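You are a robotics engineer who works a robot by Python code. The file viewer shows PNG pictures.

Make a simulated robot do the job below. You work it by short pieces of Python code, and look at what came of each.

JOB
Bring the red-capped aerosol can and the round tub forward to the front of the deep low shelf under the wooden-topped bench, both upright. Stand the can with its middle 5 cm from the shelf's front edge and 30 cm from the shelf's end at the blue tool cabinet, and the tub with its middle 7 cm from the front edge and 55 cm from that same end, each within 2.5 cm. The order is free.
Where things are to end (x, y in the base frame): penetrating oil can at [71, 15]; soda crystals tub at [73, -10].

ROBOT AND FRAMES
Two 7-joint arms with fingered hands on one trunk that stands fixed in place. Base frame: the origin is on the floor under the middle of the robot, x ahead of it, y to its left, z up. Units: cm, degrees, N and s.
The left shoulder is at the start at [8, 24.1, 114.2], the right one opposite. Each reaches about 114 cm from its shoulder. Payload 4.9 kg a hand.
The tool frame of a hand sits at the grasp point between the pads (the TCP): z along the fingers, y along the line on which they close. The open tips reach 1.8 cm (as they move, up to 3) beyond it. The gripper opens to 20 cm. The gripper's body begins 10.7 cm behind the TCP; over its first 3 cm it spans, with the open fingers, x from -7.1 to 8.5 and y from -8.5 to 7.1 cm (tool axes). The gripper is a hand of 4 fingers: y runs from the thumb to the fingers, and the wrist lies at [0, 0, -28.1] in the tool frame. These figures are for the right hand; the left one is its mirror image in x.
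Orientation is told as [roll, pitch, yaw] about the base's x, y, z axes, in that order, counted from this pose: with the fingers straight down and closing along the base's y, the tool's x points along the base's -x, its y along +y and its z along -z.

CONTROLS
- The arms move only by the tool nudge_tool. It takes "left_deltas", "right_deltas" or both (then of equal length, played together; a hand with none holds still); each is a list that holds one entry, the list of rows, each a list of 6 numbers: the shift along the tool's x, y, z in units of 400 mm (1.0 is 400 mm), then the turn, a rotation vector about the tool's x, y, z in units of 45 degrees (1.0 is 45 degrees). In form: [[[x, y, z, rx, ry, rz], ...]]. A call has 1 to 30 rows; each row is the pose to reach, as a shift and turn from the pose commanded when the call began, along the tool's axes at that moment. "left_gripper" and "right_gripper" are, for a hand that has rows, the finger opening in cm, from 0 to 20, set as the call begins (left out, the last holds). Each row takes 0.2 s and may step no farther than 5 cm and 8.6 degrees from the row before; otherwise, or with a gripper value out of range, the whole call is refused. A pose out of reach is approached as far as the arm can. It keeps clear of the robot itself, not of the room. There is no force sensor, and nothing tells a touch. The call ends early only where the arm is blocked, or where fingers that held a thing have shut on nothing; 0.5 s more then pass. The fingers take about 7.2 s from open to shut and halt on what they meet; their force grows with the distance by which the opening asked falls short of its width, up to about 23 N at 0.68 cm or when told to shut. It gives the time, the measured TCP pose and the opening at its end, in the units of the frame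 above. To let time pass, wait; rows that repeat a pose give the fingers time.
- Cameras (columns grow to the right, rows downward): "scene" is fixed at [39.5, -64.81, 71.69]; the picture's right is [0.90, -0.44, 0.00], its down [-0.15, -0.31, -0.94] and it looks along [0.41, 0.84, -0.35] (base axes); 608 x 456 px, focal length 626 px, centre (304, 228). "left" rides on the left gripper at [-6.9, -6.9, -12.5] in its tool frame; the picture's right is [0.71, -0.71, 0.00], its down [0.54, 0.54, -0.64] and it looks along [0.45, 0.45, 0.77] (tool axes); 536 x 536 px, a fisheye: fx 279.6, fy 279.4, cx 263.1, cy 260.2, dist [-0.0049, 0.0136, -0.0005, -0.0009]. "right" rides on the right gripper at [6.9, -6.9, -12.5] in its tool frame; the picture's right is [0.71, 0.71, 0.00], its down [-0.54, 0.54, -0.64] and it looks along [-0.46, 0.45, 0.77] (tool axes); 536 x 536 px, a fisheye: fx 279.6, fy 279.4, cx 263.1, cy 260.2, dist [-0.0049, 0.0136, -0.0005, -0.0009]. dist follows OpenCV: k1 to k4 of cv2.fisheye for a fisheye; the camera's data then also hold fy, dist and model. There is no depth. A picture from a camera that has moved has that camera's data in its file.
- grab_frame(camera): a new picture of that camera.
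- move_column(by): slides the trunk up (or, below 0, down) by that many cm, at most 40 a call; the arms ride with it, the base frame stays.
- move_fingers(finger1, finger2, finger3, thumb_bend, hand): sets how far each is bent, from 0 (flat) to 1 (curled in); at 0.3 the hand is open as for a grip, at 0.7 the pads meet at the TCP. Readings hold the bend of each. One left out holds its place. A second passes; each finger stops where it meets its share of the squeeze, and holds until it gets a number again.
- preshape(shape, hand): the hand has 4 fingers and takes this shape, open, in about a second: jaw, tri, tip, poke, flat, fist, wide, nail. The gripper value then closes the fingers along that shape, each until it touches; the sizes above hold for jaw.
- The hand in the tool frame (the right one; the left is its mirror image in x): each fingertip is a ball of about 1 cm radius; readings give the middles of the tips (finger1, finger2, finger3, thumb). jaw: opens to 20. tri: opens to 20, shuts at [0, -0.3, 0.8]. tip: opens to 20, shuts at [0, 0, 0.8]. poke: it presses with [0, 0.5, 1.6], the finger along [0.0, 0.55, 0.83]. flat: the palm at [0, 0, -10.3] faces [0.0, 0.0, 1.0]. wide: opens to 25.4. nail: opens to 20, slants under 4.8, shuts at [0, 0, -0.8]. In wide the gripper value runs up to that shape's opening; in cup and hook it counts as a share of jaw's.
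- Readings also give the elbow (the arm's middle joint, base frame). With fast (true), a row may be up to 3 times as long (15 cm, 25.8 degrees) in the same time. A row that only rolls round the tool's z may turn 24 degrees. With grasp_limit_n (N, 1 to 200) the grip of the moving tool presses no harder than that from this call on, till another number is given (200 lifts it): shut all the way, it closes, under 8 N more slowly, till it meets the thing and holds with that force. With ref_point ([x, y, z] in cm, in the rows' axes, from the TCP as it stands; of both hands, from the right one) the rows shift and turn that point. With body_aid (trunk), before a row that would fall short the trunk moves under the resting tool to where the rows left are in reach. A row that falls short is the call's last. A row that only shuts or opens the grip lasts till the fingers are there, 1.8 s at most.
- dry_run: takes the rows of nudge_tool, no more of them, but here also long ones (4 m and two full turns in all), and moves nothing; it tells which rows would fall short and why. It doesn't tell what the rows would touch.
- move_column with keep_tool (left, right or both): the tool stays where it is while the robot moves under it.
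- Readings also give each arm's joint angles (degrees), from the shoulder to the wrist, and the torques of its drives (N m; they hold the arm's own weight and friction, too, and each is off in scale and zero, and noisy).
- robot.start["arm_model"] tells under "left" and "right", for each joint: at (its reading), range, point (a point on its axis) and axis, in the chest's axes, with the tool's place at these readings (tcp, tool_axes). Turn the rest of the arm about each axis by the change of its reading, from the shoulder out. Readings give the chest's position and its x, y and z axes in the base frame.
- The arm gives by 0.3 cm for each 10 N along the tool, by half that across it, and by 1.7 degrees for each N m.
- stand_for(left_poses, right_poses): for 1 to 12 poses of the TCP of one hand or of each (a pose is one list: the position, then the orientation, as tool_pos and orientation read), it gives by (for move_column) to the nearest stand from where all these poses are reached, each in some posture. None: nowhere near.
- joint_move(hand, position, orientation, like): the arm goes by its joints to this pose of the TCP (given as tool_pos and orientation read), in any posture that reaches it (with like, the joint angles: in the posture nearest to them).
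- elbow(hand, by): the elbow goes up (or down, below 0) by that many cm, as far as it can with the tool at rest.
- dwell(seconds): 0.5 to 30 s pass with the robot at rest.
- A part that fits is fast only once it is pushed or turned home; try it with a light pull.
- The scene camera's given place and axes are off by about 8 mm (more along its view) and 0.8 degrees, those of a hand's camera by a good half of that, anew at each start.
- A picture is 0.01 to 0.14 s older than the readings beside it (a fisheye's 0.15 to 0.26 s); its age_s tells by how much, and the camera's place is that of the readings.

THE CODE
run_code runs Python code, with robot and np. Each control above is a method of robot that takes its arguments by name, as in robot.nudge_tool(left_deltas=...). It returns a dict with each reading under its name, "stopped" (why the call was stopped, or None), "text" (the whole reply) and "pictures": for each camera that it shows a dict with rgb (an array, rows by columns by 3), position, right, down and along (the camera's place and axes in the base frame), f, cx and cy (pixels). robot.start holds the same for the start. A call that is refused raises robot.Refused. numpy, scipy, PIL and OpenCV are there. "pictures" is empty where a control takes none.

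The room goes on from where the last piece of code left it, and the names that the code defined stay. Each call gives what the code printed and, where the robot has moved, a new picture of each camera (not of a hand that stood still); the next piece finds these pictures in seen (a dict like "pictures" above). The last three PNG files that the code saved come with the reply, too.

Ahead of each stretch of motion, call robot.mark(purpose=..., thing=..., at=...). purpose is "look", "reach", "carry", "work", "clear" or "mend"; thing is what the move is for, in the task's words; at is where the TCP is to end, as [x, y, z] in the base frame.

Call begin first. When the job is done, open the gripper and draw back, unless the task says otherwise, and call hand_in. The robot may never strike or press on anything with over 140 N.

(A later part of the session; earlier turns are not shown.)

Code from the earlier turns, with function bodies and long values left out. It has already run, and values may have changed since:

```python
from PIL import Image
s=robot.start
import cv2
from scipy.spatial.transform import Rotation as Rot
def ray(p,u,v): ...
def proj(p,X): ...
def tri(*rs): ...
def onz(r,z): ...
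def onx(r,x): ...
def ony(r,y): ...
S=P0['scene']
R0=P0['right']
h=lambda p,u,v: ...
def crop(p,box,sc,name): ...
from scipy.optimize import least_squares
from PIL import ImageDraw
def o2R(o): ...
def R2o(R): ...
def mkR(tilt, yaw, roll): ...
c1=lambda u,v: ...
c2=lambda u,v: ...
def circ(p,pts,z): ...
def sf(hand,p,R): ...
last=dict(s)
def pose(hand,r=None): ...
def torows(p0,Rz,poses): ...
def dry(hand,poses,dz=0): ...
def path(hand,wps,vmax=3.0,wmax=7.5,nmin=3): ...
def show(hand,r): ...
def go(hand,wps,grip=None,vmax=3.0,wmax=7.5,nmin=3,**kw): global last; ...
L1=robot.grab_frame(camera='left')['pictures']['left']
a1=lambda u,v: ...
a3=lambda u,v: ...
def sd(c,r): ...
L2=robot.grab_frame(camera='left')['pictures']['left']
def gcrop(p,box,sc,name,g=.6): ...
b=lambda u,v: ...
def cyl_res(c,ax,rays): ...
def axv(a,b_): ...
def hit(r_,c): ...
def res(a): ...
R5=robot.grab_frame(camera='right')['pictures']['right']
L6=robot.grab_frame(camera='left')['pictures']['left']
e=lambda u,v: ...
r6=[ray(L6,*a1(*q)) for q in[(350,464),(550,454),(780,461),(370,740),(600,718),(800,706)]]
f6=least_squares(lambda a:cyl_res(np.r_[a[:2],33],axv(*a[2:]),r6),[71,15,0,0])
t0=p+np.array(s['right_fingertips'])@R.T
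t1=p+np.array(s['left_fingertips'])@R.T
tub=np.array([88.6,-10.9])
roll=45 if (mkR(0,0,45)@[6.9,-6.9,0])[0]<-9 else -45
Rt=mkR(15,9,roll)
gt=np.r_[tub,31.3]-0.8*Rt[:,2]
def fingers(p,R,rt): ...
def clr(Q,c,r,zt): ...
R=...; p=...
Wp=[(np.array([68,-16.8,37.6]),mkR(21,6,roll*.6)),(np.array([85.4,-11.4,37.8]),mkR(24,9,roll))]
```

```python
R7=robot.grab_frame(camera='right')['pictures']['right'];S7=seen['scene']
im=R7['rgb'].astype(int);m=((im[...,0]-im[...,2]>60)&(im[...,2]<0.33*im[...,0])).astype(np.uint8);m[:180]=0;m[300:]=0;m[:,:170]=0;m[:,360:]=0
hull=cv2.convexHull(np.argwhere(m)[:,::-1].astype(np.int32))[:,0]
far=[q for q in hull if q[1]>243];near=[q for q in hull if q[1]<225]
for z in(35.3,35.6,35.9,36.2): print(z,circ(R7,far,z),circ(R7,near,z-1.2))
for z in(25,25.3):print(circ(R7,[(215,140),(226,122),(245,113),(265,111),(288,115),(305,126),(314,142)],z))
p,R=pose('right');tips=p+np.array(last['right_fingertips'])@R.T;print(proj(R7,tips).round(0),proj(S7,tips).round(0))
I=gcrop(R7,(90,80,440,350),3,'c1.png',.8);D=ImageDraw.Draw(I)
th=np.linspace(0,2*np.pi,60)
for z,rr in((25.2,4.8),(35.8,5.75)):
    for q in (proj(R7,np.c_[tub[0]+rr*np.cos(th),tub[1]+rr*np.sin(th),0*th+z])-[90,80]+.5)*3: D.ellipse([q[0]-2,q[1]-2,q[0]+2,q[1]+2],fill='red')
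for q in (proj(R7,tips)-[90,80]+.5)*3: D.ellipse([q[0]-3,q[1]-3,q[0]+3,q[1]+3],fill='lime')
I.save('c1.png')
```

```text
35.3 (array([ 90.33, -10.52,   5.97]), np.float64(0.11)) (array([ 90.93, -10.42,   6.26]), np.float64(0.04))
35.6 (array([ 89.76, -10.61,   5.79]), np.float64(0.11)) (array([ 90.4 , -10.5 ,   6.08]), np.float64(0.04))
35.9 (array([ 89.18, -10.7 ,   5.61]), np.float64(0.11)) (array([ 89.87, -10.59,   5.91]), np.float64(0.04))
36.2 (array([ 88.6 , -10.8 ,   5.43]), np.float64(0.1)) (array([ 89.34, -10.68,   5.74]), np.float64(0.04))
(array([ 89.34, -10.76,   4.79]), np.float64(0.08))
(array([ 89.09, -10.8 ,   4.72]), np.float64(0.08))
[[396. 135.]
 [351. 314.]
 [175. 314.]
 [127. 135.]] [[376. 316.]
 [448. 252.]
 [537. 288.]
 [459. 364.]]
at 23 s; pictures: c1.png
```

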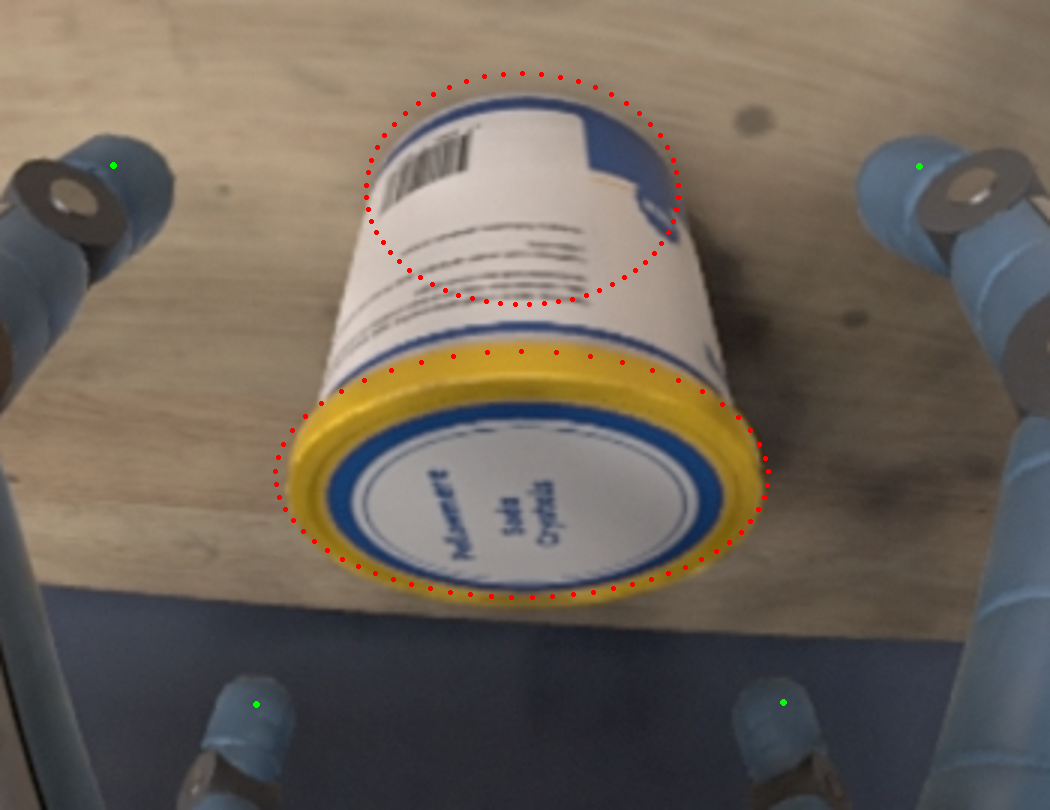

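```python
tub=np.array([88.85,-10.8]);gt=np.r_[tub,31.3]-0.8*Rt[:,2]
robot.mark(purpose='reach',thing='round tub',at=[*map(float,gt.round(1))])
r=go('right',[(gt+[-1,-.15,2.8],mkR(19,9,roll)),(gt,Rt)],grip=15,vmax=1.6,wmax=3)
p,R=pose('right');print(p-gt)
if not r['stopped'] and np.linalg.norm(p-gt)<0.8:
    r=robot.nudge_tool(right_deltas=[[[0]*6]*2],right_gripper=0,grasp_limit_n=22);last.update(r);show('right',r)
```

```text
6 rows
{'stopped': None, 'time_s': 24.2, 'right_tool_pos': [88.65, -10.75, 32.25], 'right_orientation': [10.9, -10.5, -37.0], 'right_grip_width': 14.89, 'right_shape': 'jaw', 'right_bend': [0.4, 0.4, 0.4, 0.41], 'right_fingertips': [[8.35, 0.01, 0.88], [-0.07, 8.33, 0.91], [-8.4, -0.01, 0.89], [0.01, -8.39, 0.8]], 'right_joint angles': [-6.1, 43.4, -8.7, 40.4, 5.5, -68.1, -42.2], 'right_joint torques': [0.76, 50.52, 0.66, 13.33, -0.06, 0.78, -0.14], 'right_elbow': [41.45, -19.93, 68.48], "right joints allow a turn about the tool's z of": [230.0, -140.0], 'trunk travel left (down, up)': [0.0, 84.0], 'chest position': [0.37, 0.08, 98.24]}
[0.00450604 0.08239058 0.17725934]
{'stopped': None, 'time_s': 27.5, 'right_tool_pos': [88.77, -10.85, 32.35], 'right_orientation': [10.8, -10.3, -37.0], 'right_grip_width': 9.97, 'right_shape': 'jaw', 'right_bend': [0.5, 0.5, 0.51, 0.5], 'right_fingertips': [[5.96, 0.07, 0.78], [0.0, 5.93, 0.8], [-5.79, 0.0, 0.78], [-0.08, -5.91, 0.83]], 'right_joint angles': [-6.2, 43.9, -8.7, 39.4, 5.5, -68.0, -42.1], 'right_joint torques': [0.76, 53.7, 0.67, 15.88, -0.21, 1.17, 0.01], 'right_elbow': [41.62, -20.05, 68.72], "right joints allow a turn about the tool's z of": [230.0, -140.0], 'trunk travel left (down, up)': [0.0, 84.0], 'chest position': [0.33, 0.1, 98.12]}
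at 28 s; pictures: scene, right
```

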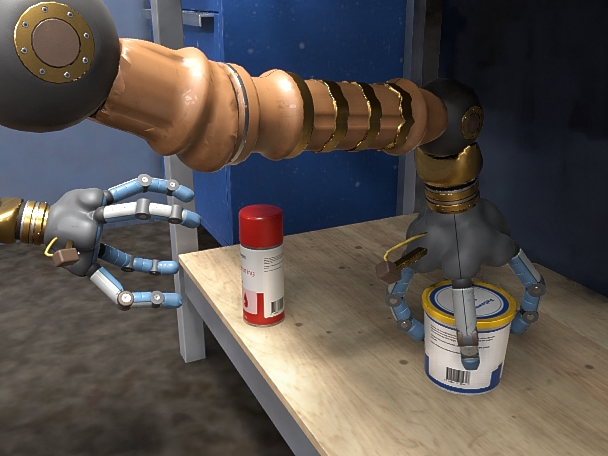

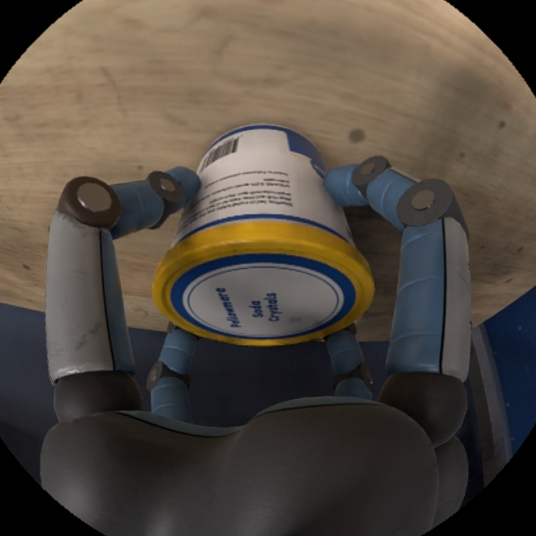

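```python
R8=seen['right'];S8=seen['scene']
pg,Rg=pose('right');ctr=(pg+np.array(last['right_fingertips'])@Rg.T).mean(0);print(ctr)
d=np.r_[np.array([72.8,-10])-ctr[:2],0];pl=pg+d
robot.mark(purpose='carry',thing='round tub',at=[*map(float,pl.round(1))])
w=[(pg+.04*d+[0,0,1.8],Rg),(pg+.5*d+[0,0,2.5],Rg),(pg+.95*d+[0,0,1.9],Rg),(pl+[0,0,1.3],Rg)]
r=go('right',w,vmax=2.0)
```

```text
[ 88.96681651 -10.78352295  31.57937505]
10 rows
{'stopped': None, 'time_s': 30.7, 'right_tool_pos': [72.36, -9.78, 33.62], 'right_orientation': [10.8, -10.5, -37.1], 'right_grip_width': 9.9, 'right_shape': 'jaw', 'right_bend': [0.5, 0.51, 0.51, 0.5], 'right_fingertips': [[5.96, 0.07, 0.78], [-0.03, 5.85, 0.74], [-5.72, -0.02, 0.72], [-0.08, -5.91, 0.83]], 'right_joint angles': [-4.8, 17.5, -10.5, 84.3, 1.7, -86.5, -38.6], 'right_joint torques': [0.69, 37.84, 0.1, 16.47, -0.15, 0.95, 0.01], 'right_elbow': [25.26, -21.88, 56.82], "right joints allow a turn about the tool's z of": [220.0, -140.0], 'trunk travel left (down, up)': [0.0, 84.0], 'chest position': [0.3, 0.02, 98.2]}
at 31 s; pictures: scene, right
```

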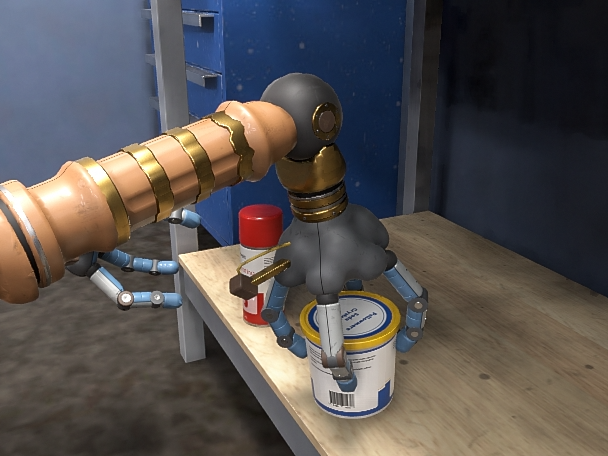

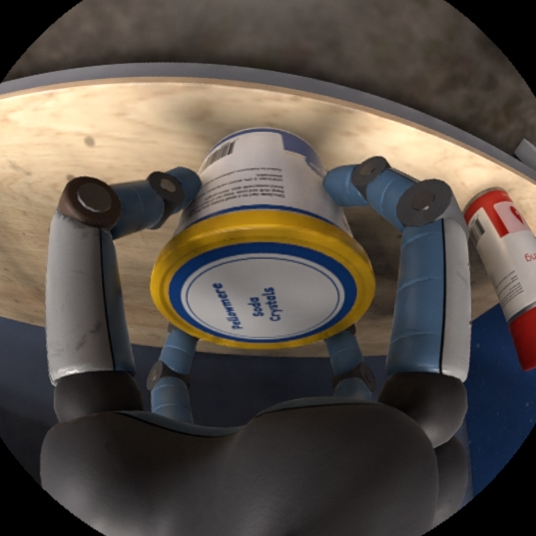

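```python
R9=robot.grab_frame(camera='right')['pictures']['right'];S9=robot.grab_frame(camera='scene')['pictures']['scene']
from scipy import ndimage as ni
def ring(p,box):
    im=p['rgb'].astype(float);y=(im[...,0]-im[...,2]>25)&(im[...,2]<0.42*im[...,0])
    x0,y0,x1,y1=box;y=ni.binary_closing(y[y0:y1,x0:x1],iterations=1)
    lab,n=ni.label(~y);m=(lab==lab[(y1-y0)//2+3,(x1-x0)//2]);m=ni.binary_fill_holes(m).astype(np.uint8)
    c=max(cv2.findContours(m,cv2.RETR_EXTERNAL,cv2.CHAIN_APPROX_NONE)[0],key=len)[:,0]+[x0,y0];return c[::3]
def fitring(p,c,x0,rad=4.75):
    rr=[ray(p,*q) for q in c];o=rr[0][0];D=np.array([d for _,d in rr])
    def f(a):
        n=axv(*a[3:]);t=((a[:3]-o)@n)/(D@n);return np.linalg.norm(o+D*t[:,None]-a[:3],axis=1)-rad
    f=least_squares(f,[*x0,0,0],loss='soft_l1',f_scale=.1);return f.x[:3].round(2),np.degrees(f.x[3:]).round(1),len(c),f.fun.std().round(3)
print(fitring(R8,ring(R8,(145,230,385,355)),[89,-10.8,35.8]));print(fitring(R9,ring(R9,(145,220,385,355)),[72.5,-10,37]))
print(fitring(S,ring(S,(415,275,525,328)),[89,-10.8,35.8]))
gcrop(R8,(140,110,390,360),4,'c1.png',.8);gcrop(R9,(140,110,390,360),4,'c2.png',.8);gcrop(S9,(260,270,440,440),5,'c3.png',1)
print('edge',[onz(ray(R9,*q),25.2) for q in[(60,88),(180,82),(300,95),(420,131)]])
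```

```text
(array([ 89.06, -10.62,  35.73]), array([-0.5,  0.3]), 138, np.float64(0.037))
(array([72.33, -9.66, 37.19]), array([-4.4, -0.6]), 144, np.float64(0.026))
(array([ 87.59, -11.92,  37.06]), array([-0.7, -0.7]), 59, np.float64(0.062))
edge [array([ 66.16, -25.33,  25.2 ]), array([ 66.2, -16. ,  25.2]), array([66.19, -8.12, 25.2 ]), array([66.39,  1.59, 25.2 ])]
at 31 s; pictures: c1.png, c2.png, c3.png
```

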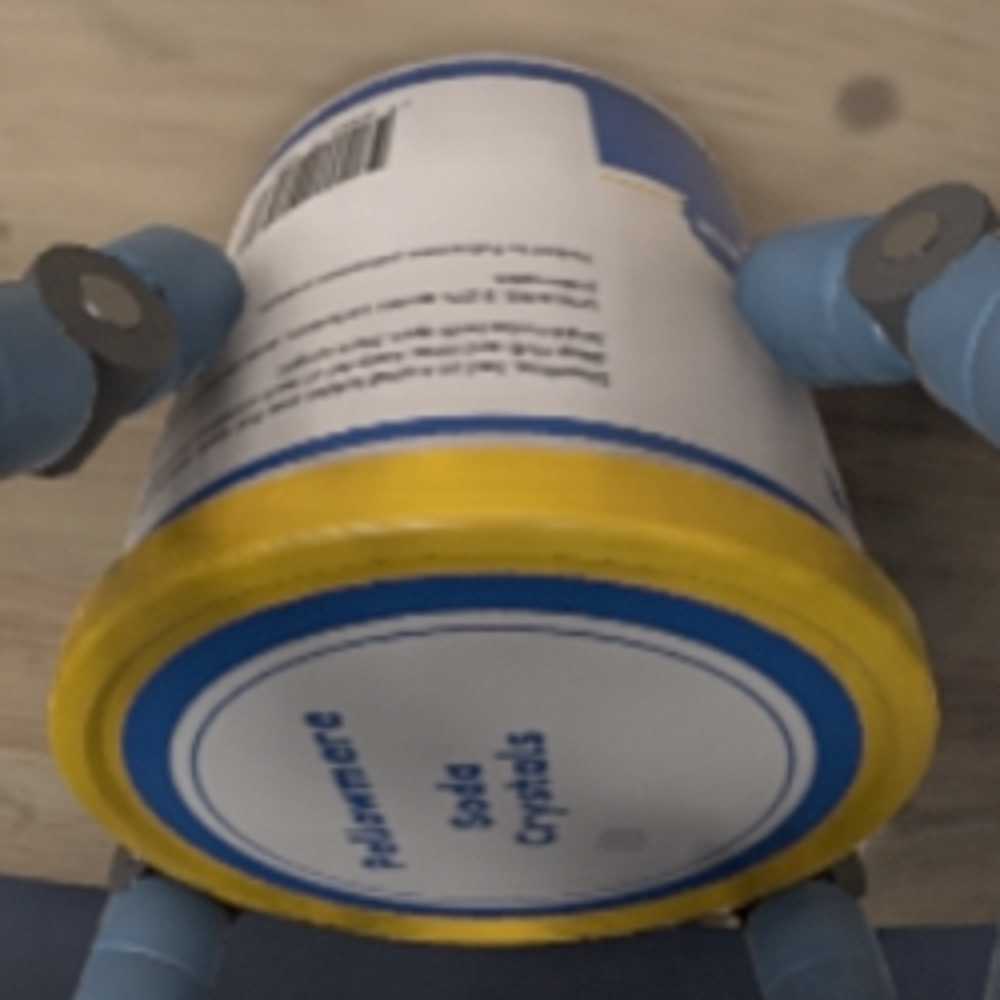

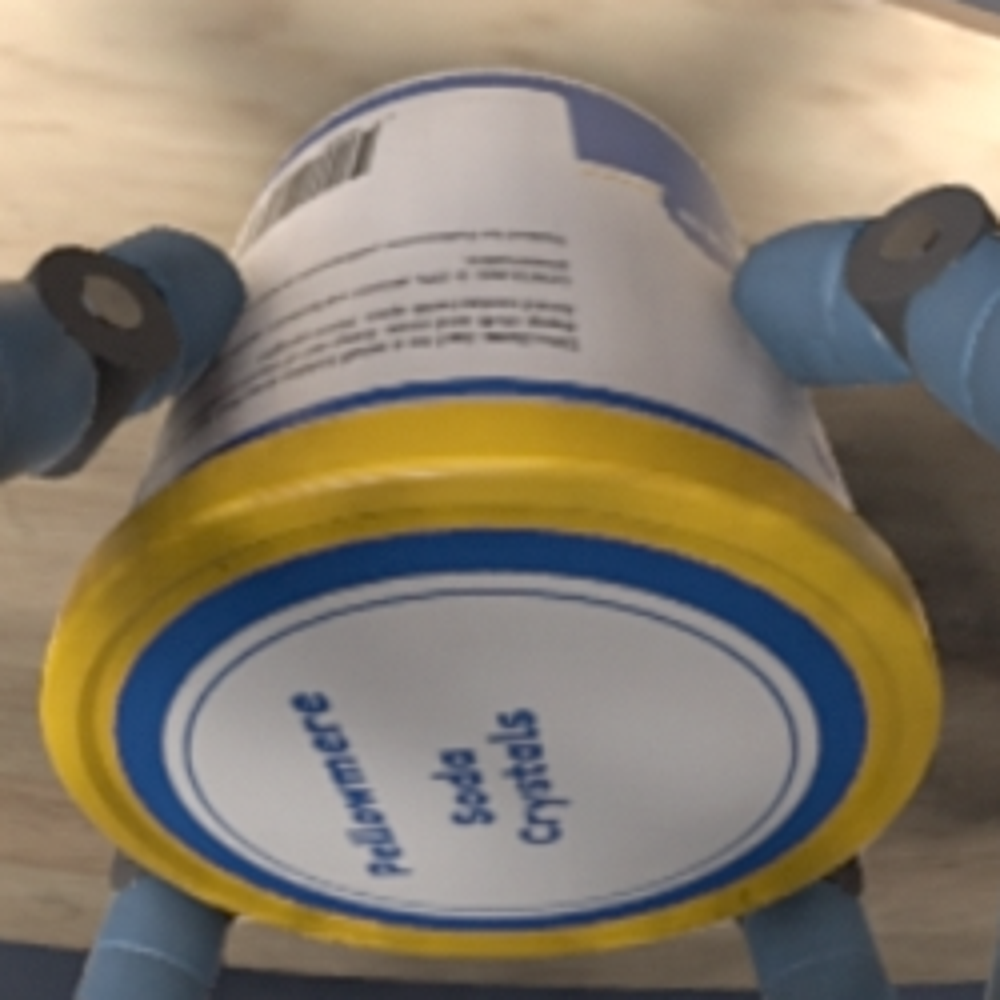

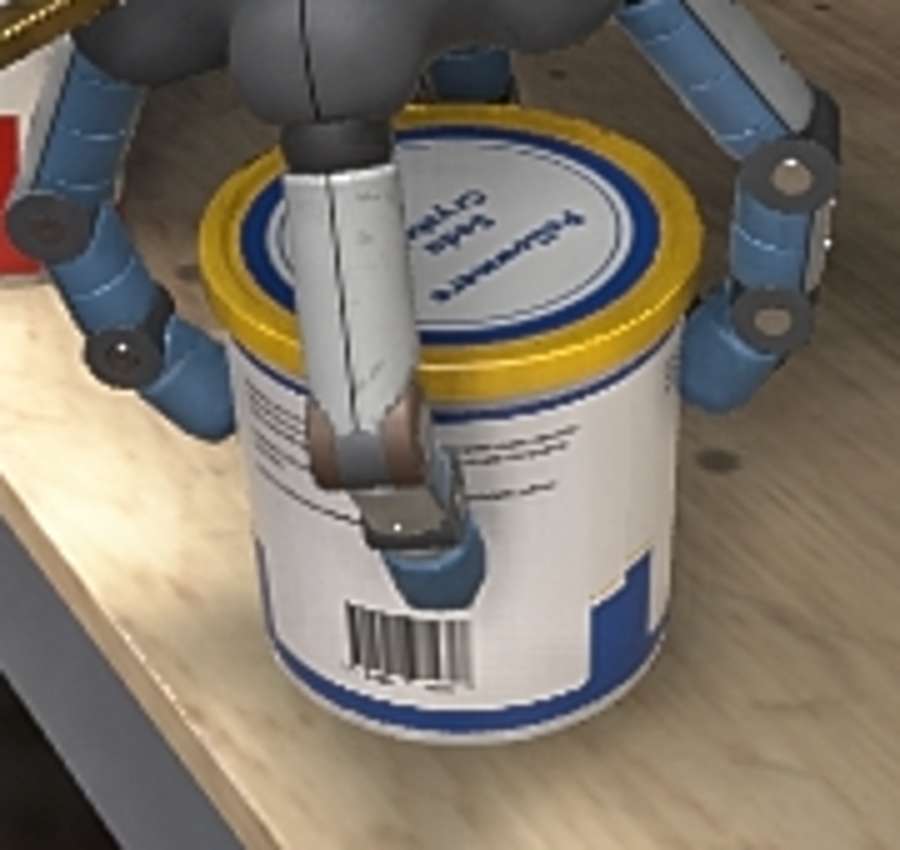

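```python
p,R=pose('right');lid=np.array([72.33,-9.66,37.19])
n=axv(*np.radians([-4.1,-0.8]));dR=Rot.from_rotvec(np.cross(n,[0,0,1])).as_matrix()
pn=np.array([73.0,-9.85,35.45])+dR@(p-lid);Rn=dR@R
robot.mark(purpose='carry',thing='round tub',at=[*map(float,pn.round(1))])
r=go('right',[(pn+[0,0,.7],Rn),(pn,Rn)],vmax=0.6,wmax=3);print(pn)
R10=robot.grab_frame(camera='right')['pictures']['right'];S10=robot.grab_frame(camera='scene')['pictures']['scene']
print(fitring(R10,ring(R10,(145,220,385,355)),[72.5,-10,36]));gcrop(S10,(260,270,440,440),5,'c3.png',1)
```

```text
4 rows
{'stopped': None, 'time_s': 31.8, 'right_tool_pos': [72.88, -10.23, 32.16], 'right_orientation': [7.5, -7.6, -36.5], 'right_grip_width': 9.9, 'right_shape': 'jaw', 'right_bend': [0.5, 0.51, 0.51, 0.5], 'right_fingertips': [[5.96, 0.07, 0.78], [-0.03, 5.85, 0.74], [-5.72, -0.02, 0.72], [-0.08, -5.91, 0.83]], 'right_joint angles': [-5.0, 20.8, -10.4, 78.1, 2.5, -87.8, -38.9], 'right_joint torques': [1.24, 34.89, 0.73, 12.45, -0.32, 0.77, -0.04], 'right_elbow': [27.48, -21.64, 57.95], "right joints allow a turn about the tool's z of": [220.0, -140.0], 'trunk travel left (down, up)': [0.0, 84.0], 'chest position': [0.26, 0.02, 98.22]}
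[ 72.77542014 -10.01967412  31.8889644 ]
(array([ 73.13, -10.23,  35.66]), array([-0.1, -0.1]), 145, np.float64(0.029))
at 32 s; pictures: scene, right, c3.png
```

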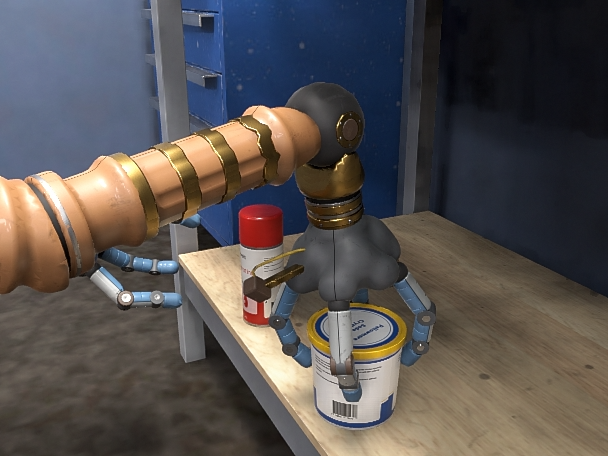

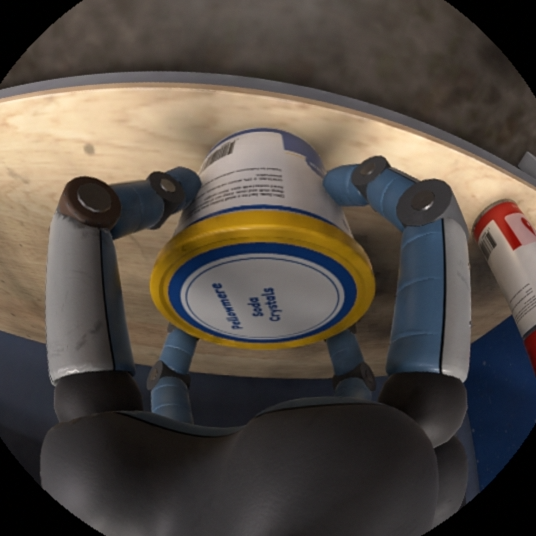

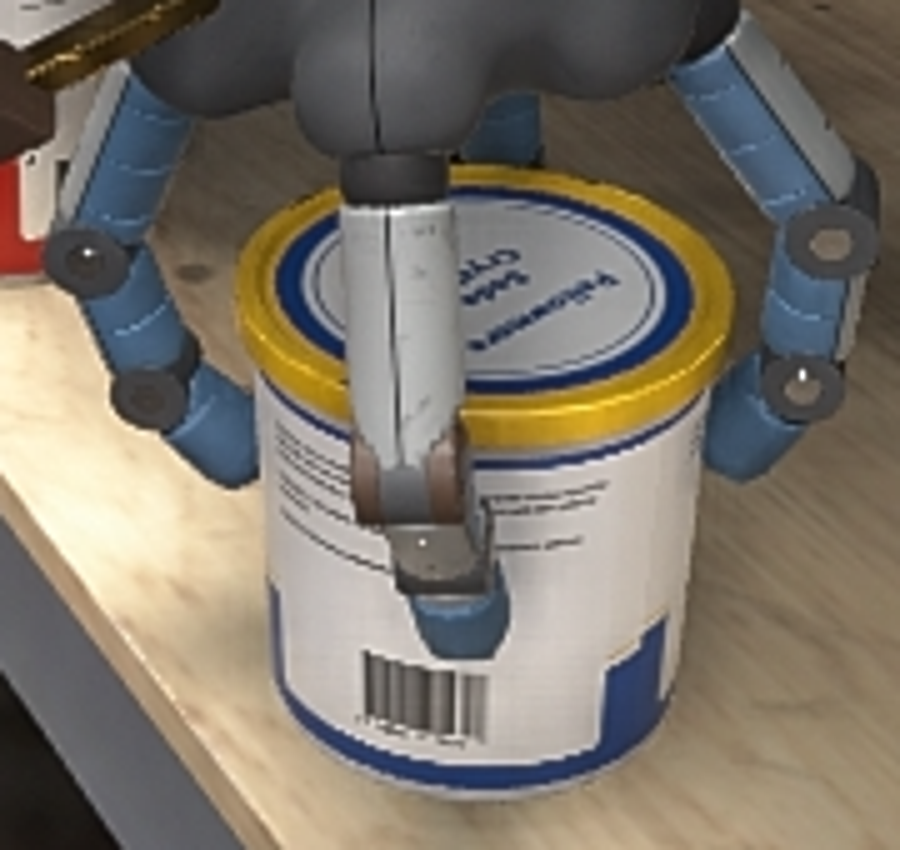

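```python
w=[(np.array([71.9,-10.4,35.8]),mkR(17,9,roll)),(np.array([68.5,-11,38.7]),mkR(26,9,roll)),(np.array([54,-15,39.5]),mkR(30,9,roll))]
pp=path('right',w,vmax=2.4,wmax=5)
cl=[clr(fingers(p,R,8.5),[73,-10.2],5.8,35.9).round(1) for p,R in pp];wz=max((p-28.1*R[:,2])[2] for p,R in pp)
t=dry('right',w)['text'];print(cl,wz,t)
if min(cl)>0.7 and wz<66 and t.startswith('every'):
    robot.mark(purpose='clear',thing='round tub',at=[54,-15,39.5])
    r=robot.nudge_tool(right_deltas=[[[0]*6]],right_gripper=19);last.update(r);show('right',r)
    if r['right_grip_width']>14: r=go('right',w,vmax=2.4,wmax=5)
```

```text
[np.float64(1.4), np.float64(1.0), np.float64(1.9), np.float64(3.5), np.float64(3.9), np.float64(4.2), np.float64(4.7), np.float64(5.8), np.float64(7.3), np.float64(8.7), np.float64(9.4)] 64.12958847349671 every row is in reach
right fingertips at the last pose, as now bent (base frame): [[50.0, -11.2, 36.3], [57.2, -10.3, 40.5], [58.4, -18.3, 40.5], [51.4, -19.5, 36.4]]
{'stopped': None, 'time_s': 33.9, 'right_tool_pos': [72.9, -10.29, 31.79], 'right_orientation': [7.4, -7.7, -36.5], 'right_grip_width': 19.05, 'right_shape': 'jaw', 'right_bend': [0.32, 0.32, 0.32, 0.32], 'right_fingertips': [[10.49, -0.06, 0.88], [0.0, 10.48, 0.76], [-10.41, 0.0, 0.79], [-0.06, -10.45, 0.79]], 'right_joint angles': [-4.9, 20.7, -10.4, 77.9, 2.3, -87.5, -38.8], 'right_joint torques': [0.72, 36.81, 0.65, 13.79, -0.16, 0.45, 0.0], 'right_elbow': [27.29, -21.8, 57.76], "right joints allow a turn about the tool's z of": [220.0, -140.0], 'trunk travel left (down, up)': [0.0, 84.0], 'chest position': [0.28, 0.02, 98.2]}
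11 rows
{'stopped': None, 'time_s': 36.6, 'right_tool_pos': [53.92, -14.98, 39.46], 'right_orientation': [22.4, -20.7, -40.2], 'right_grip_width': 19.1, 'right_shape': 'jaw', 'right_bend': [0.32, 0.32, 0.32, 0.32], 'right_fingertips': [[10.49, -0.06, 0.88], [0.0, 10.48, 0.76], [-10.41, 0.0, 0.79], [-0.06, -10.45, 0.79]], 'right_joint angles': [-2.0, -15.3, -8.0, 124.5, -2.1, -79.2, -44.9], 'right_joint torques': [0.92, 10.74, -0.74, 13.76, 0.07, 1.25, -0.05], 'right_elbow': [0.16, -23.71, 54.19], "right joints allow a turn about the tool's z of": [120.0, -140.0], 'trunk travel left (down, up)': [0.0, 84.0], 'chest position': [0.15, -0.01, 98.23]}
at 37 s; pictures: scene, right
```

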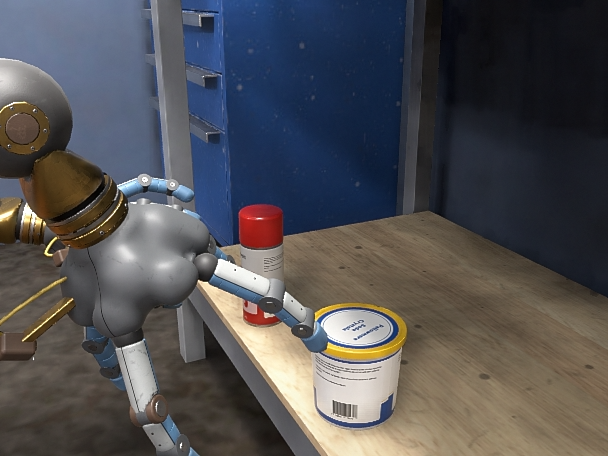

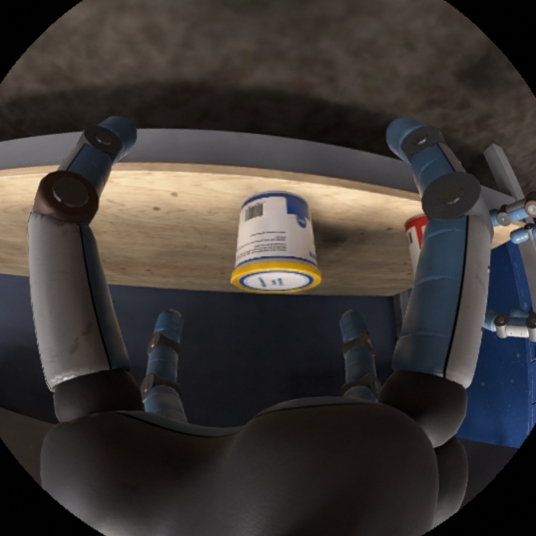

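```python
SF=seen['scene'];RF=seen['right'];LF=robot.grab_frame(camera='left')['pictures']['left']
z=25.6
cor=onz(h(S,358,511),z);e2=onz(h(S,642,910),z);u=(cor-e2)[:2];u/=np.linalg.norm(u);nn=np.array([u[1],-u[0]])
tf=circ(SF,[(315,408),(322,419),(337,427),(356,430.5),(376,427),(389,418),(395,408)],z)[0]
cf=circ(S7,[(243.5,319),(249,324),(262,327),(276,324),(284,318)],z)[0]
for n_,c in(('can',cf),('tub',tf)):print(n_,c,'from edge',((c[:2]-cor[:2])@nn).round(1),'from end',((cor[:2]-c[:2])@u).round(1))
for hd_ in('left','right'):
    p,R=pose(hd_);Q=p+np.array(last[hd_+'_fingertips'])@R.T;print(hd_,clr(Q,[73,-10.2],5.8,35.9).round(1),clr(Q,[71.2,15],3.3,42.5).round(1))
I=gcrop(SF,(170,190,440,450),3,'c1.png',1);D=ImageDraw.Draw(I)
for c,rr in(([71,15],3.2),([73,-10],4.8)):
    for q in (proj(SF,np.c_[c[0]+rr*np.cos(th),c[1]+rr*np.sin(th),0*th+z])-[170,190]+.5)*3: D.ellipse([q[0]-1,q[1]-1,q[0]+1,q[1]+1],fill='lime')
I.save('c1.png');Image.fromarray(LF['rgb']).save('c2.png')
```

```text
can [71.53 15.    3.13] from edge 5.8 from end 29.6
tub [ 72.83 -10.26   4.81] from edge 7.6 from end 54.9
left 20.9 6.3
right 9.4 20.1
at 37 s; pictures: c1.png, c2.png
```

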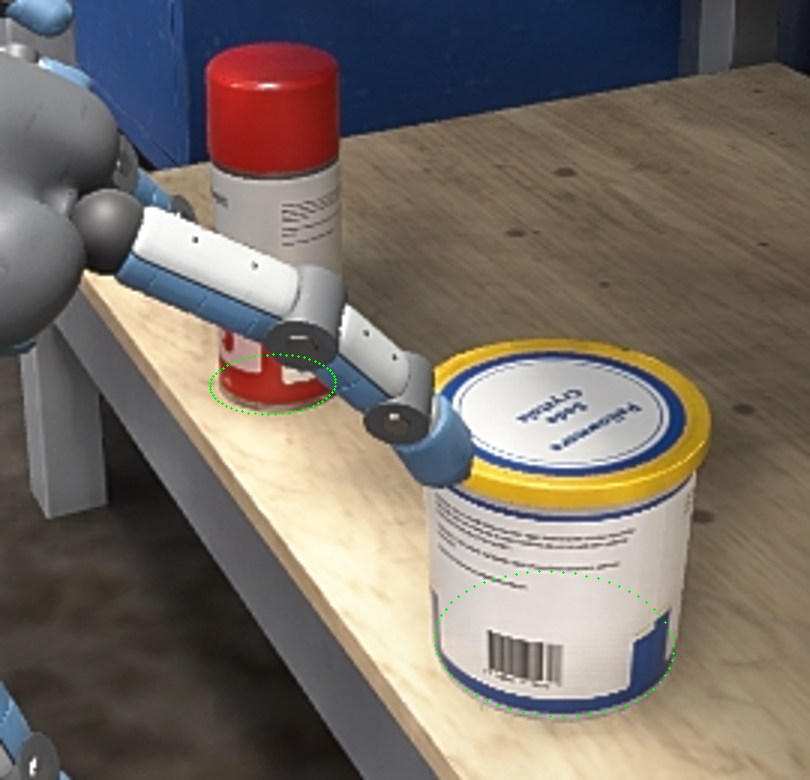

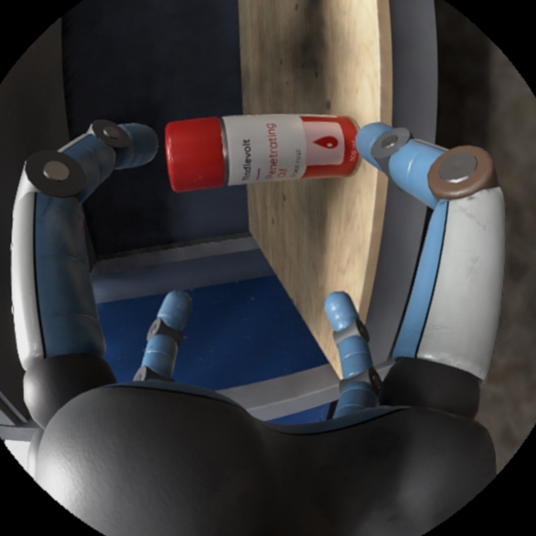

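Request:
hand_in()

```text
Handed in.
```

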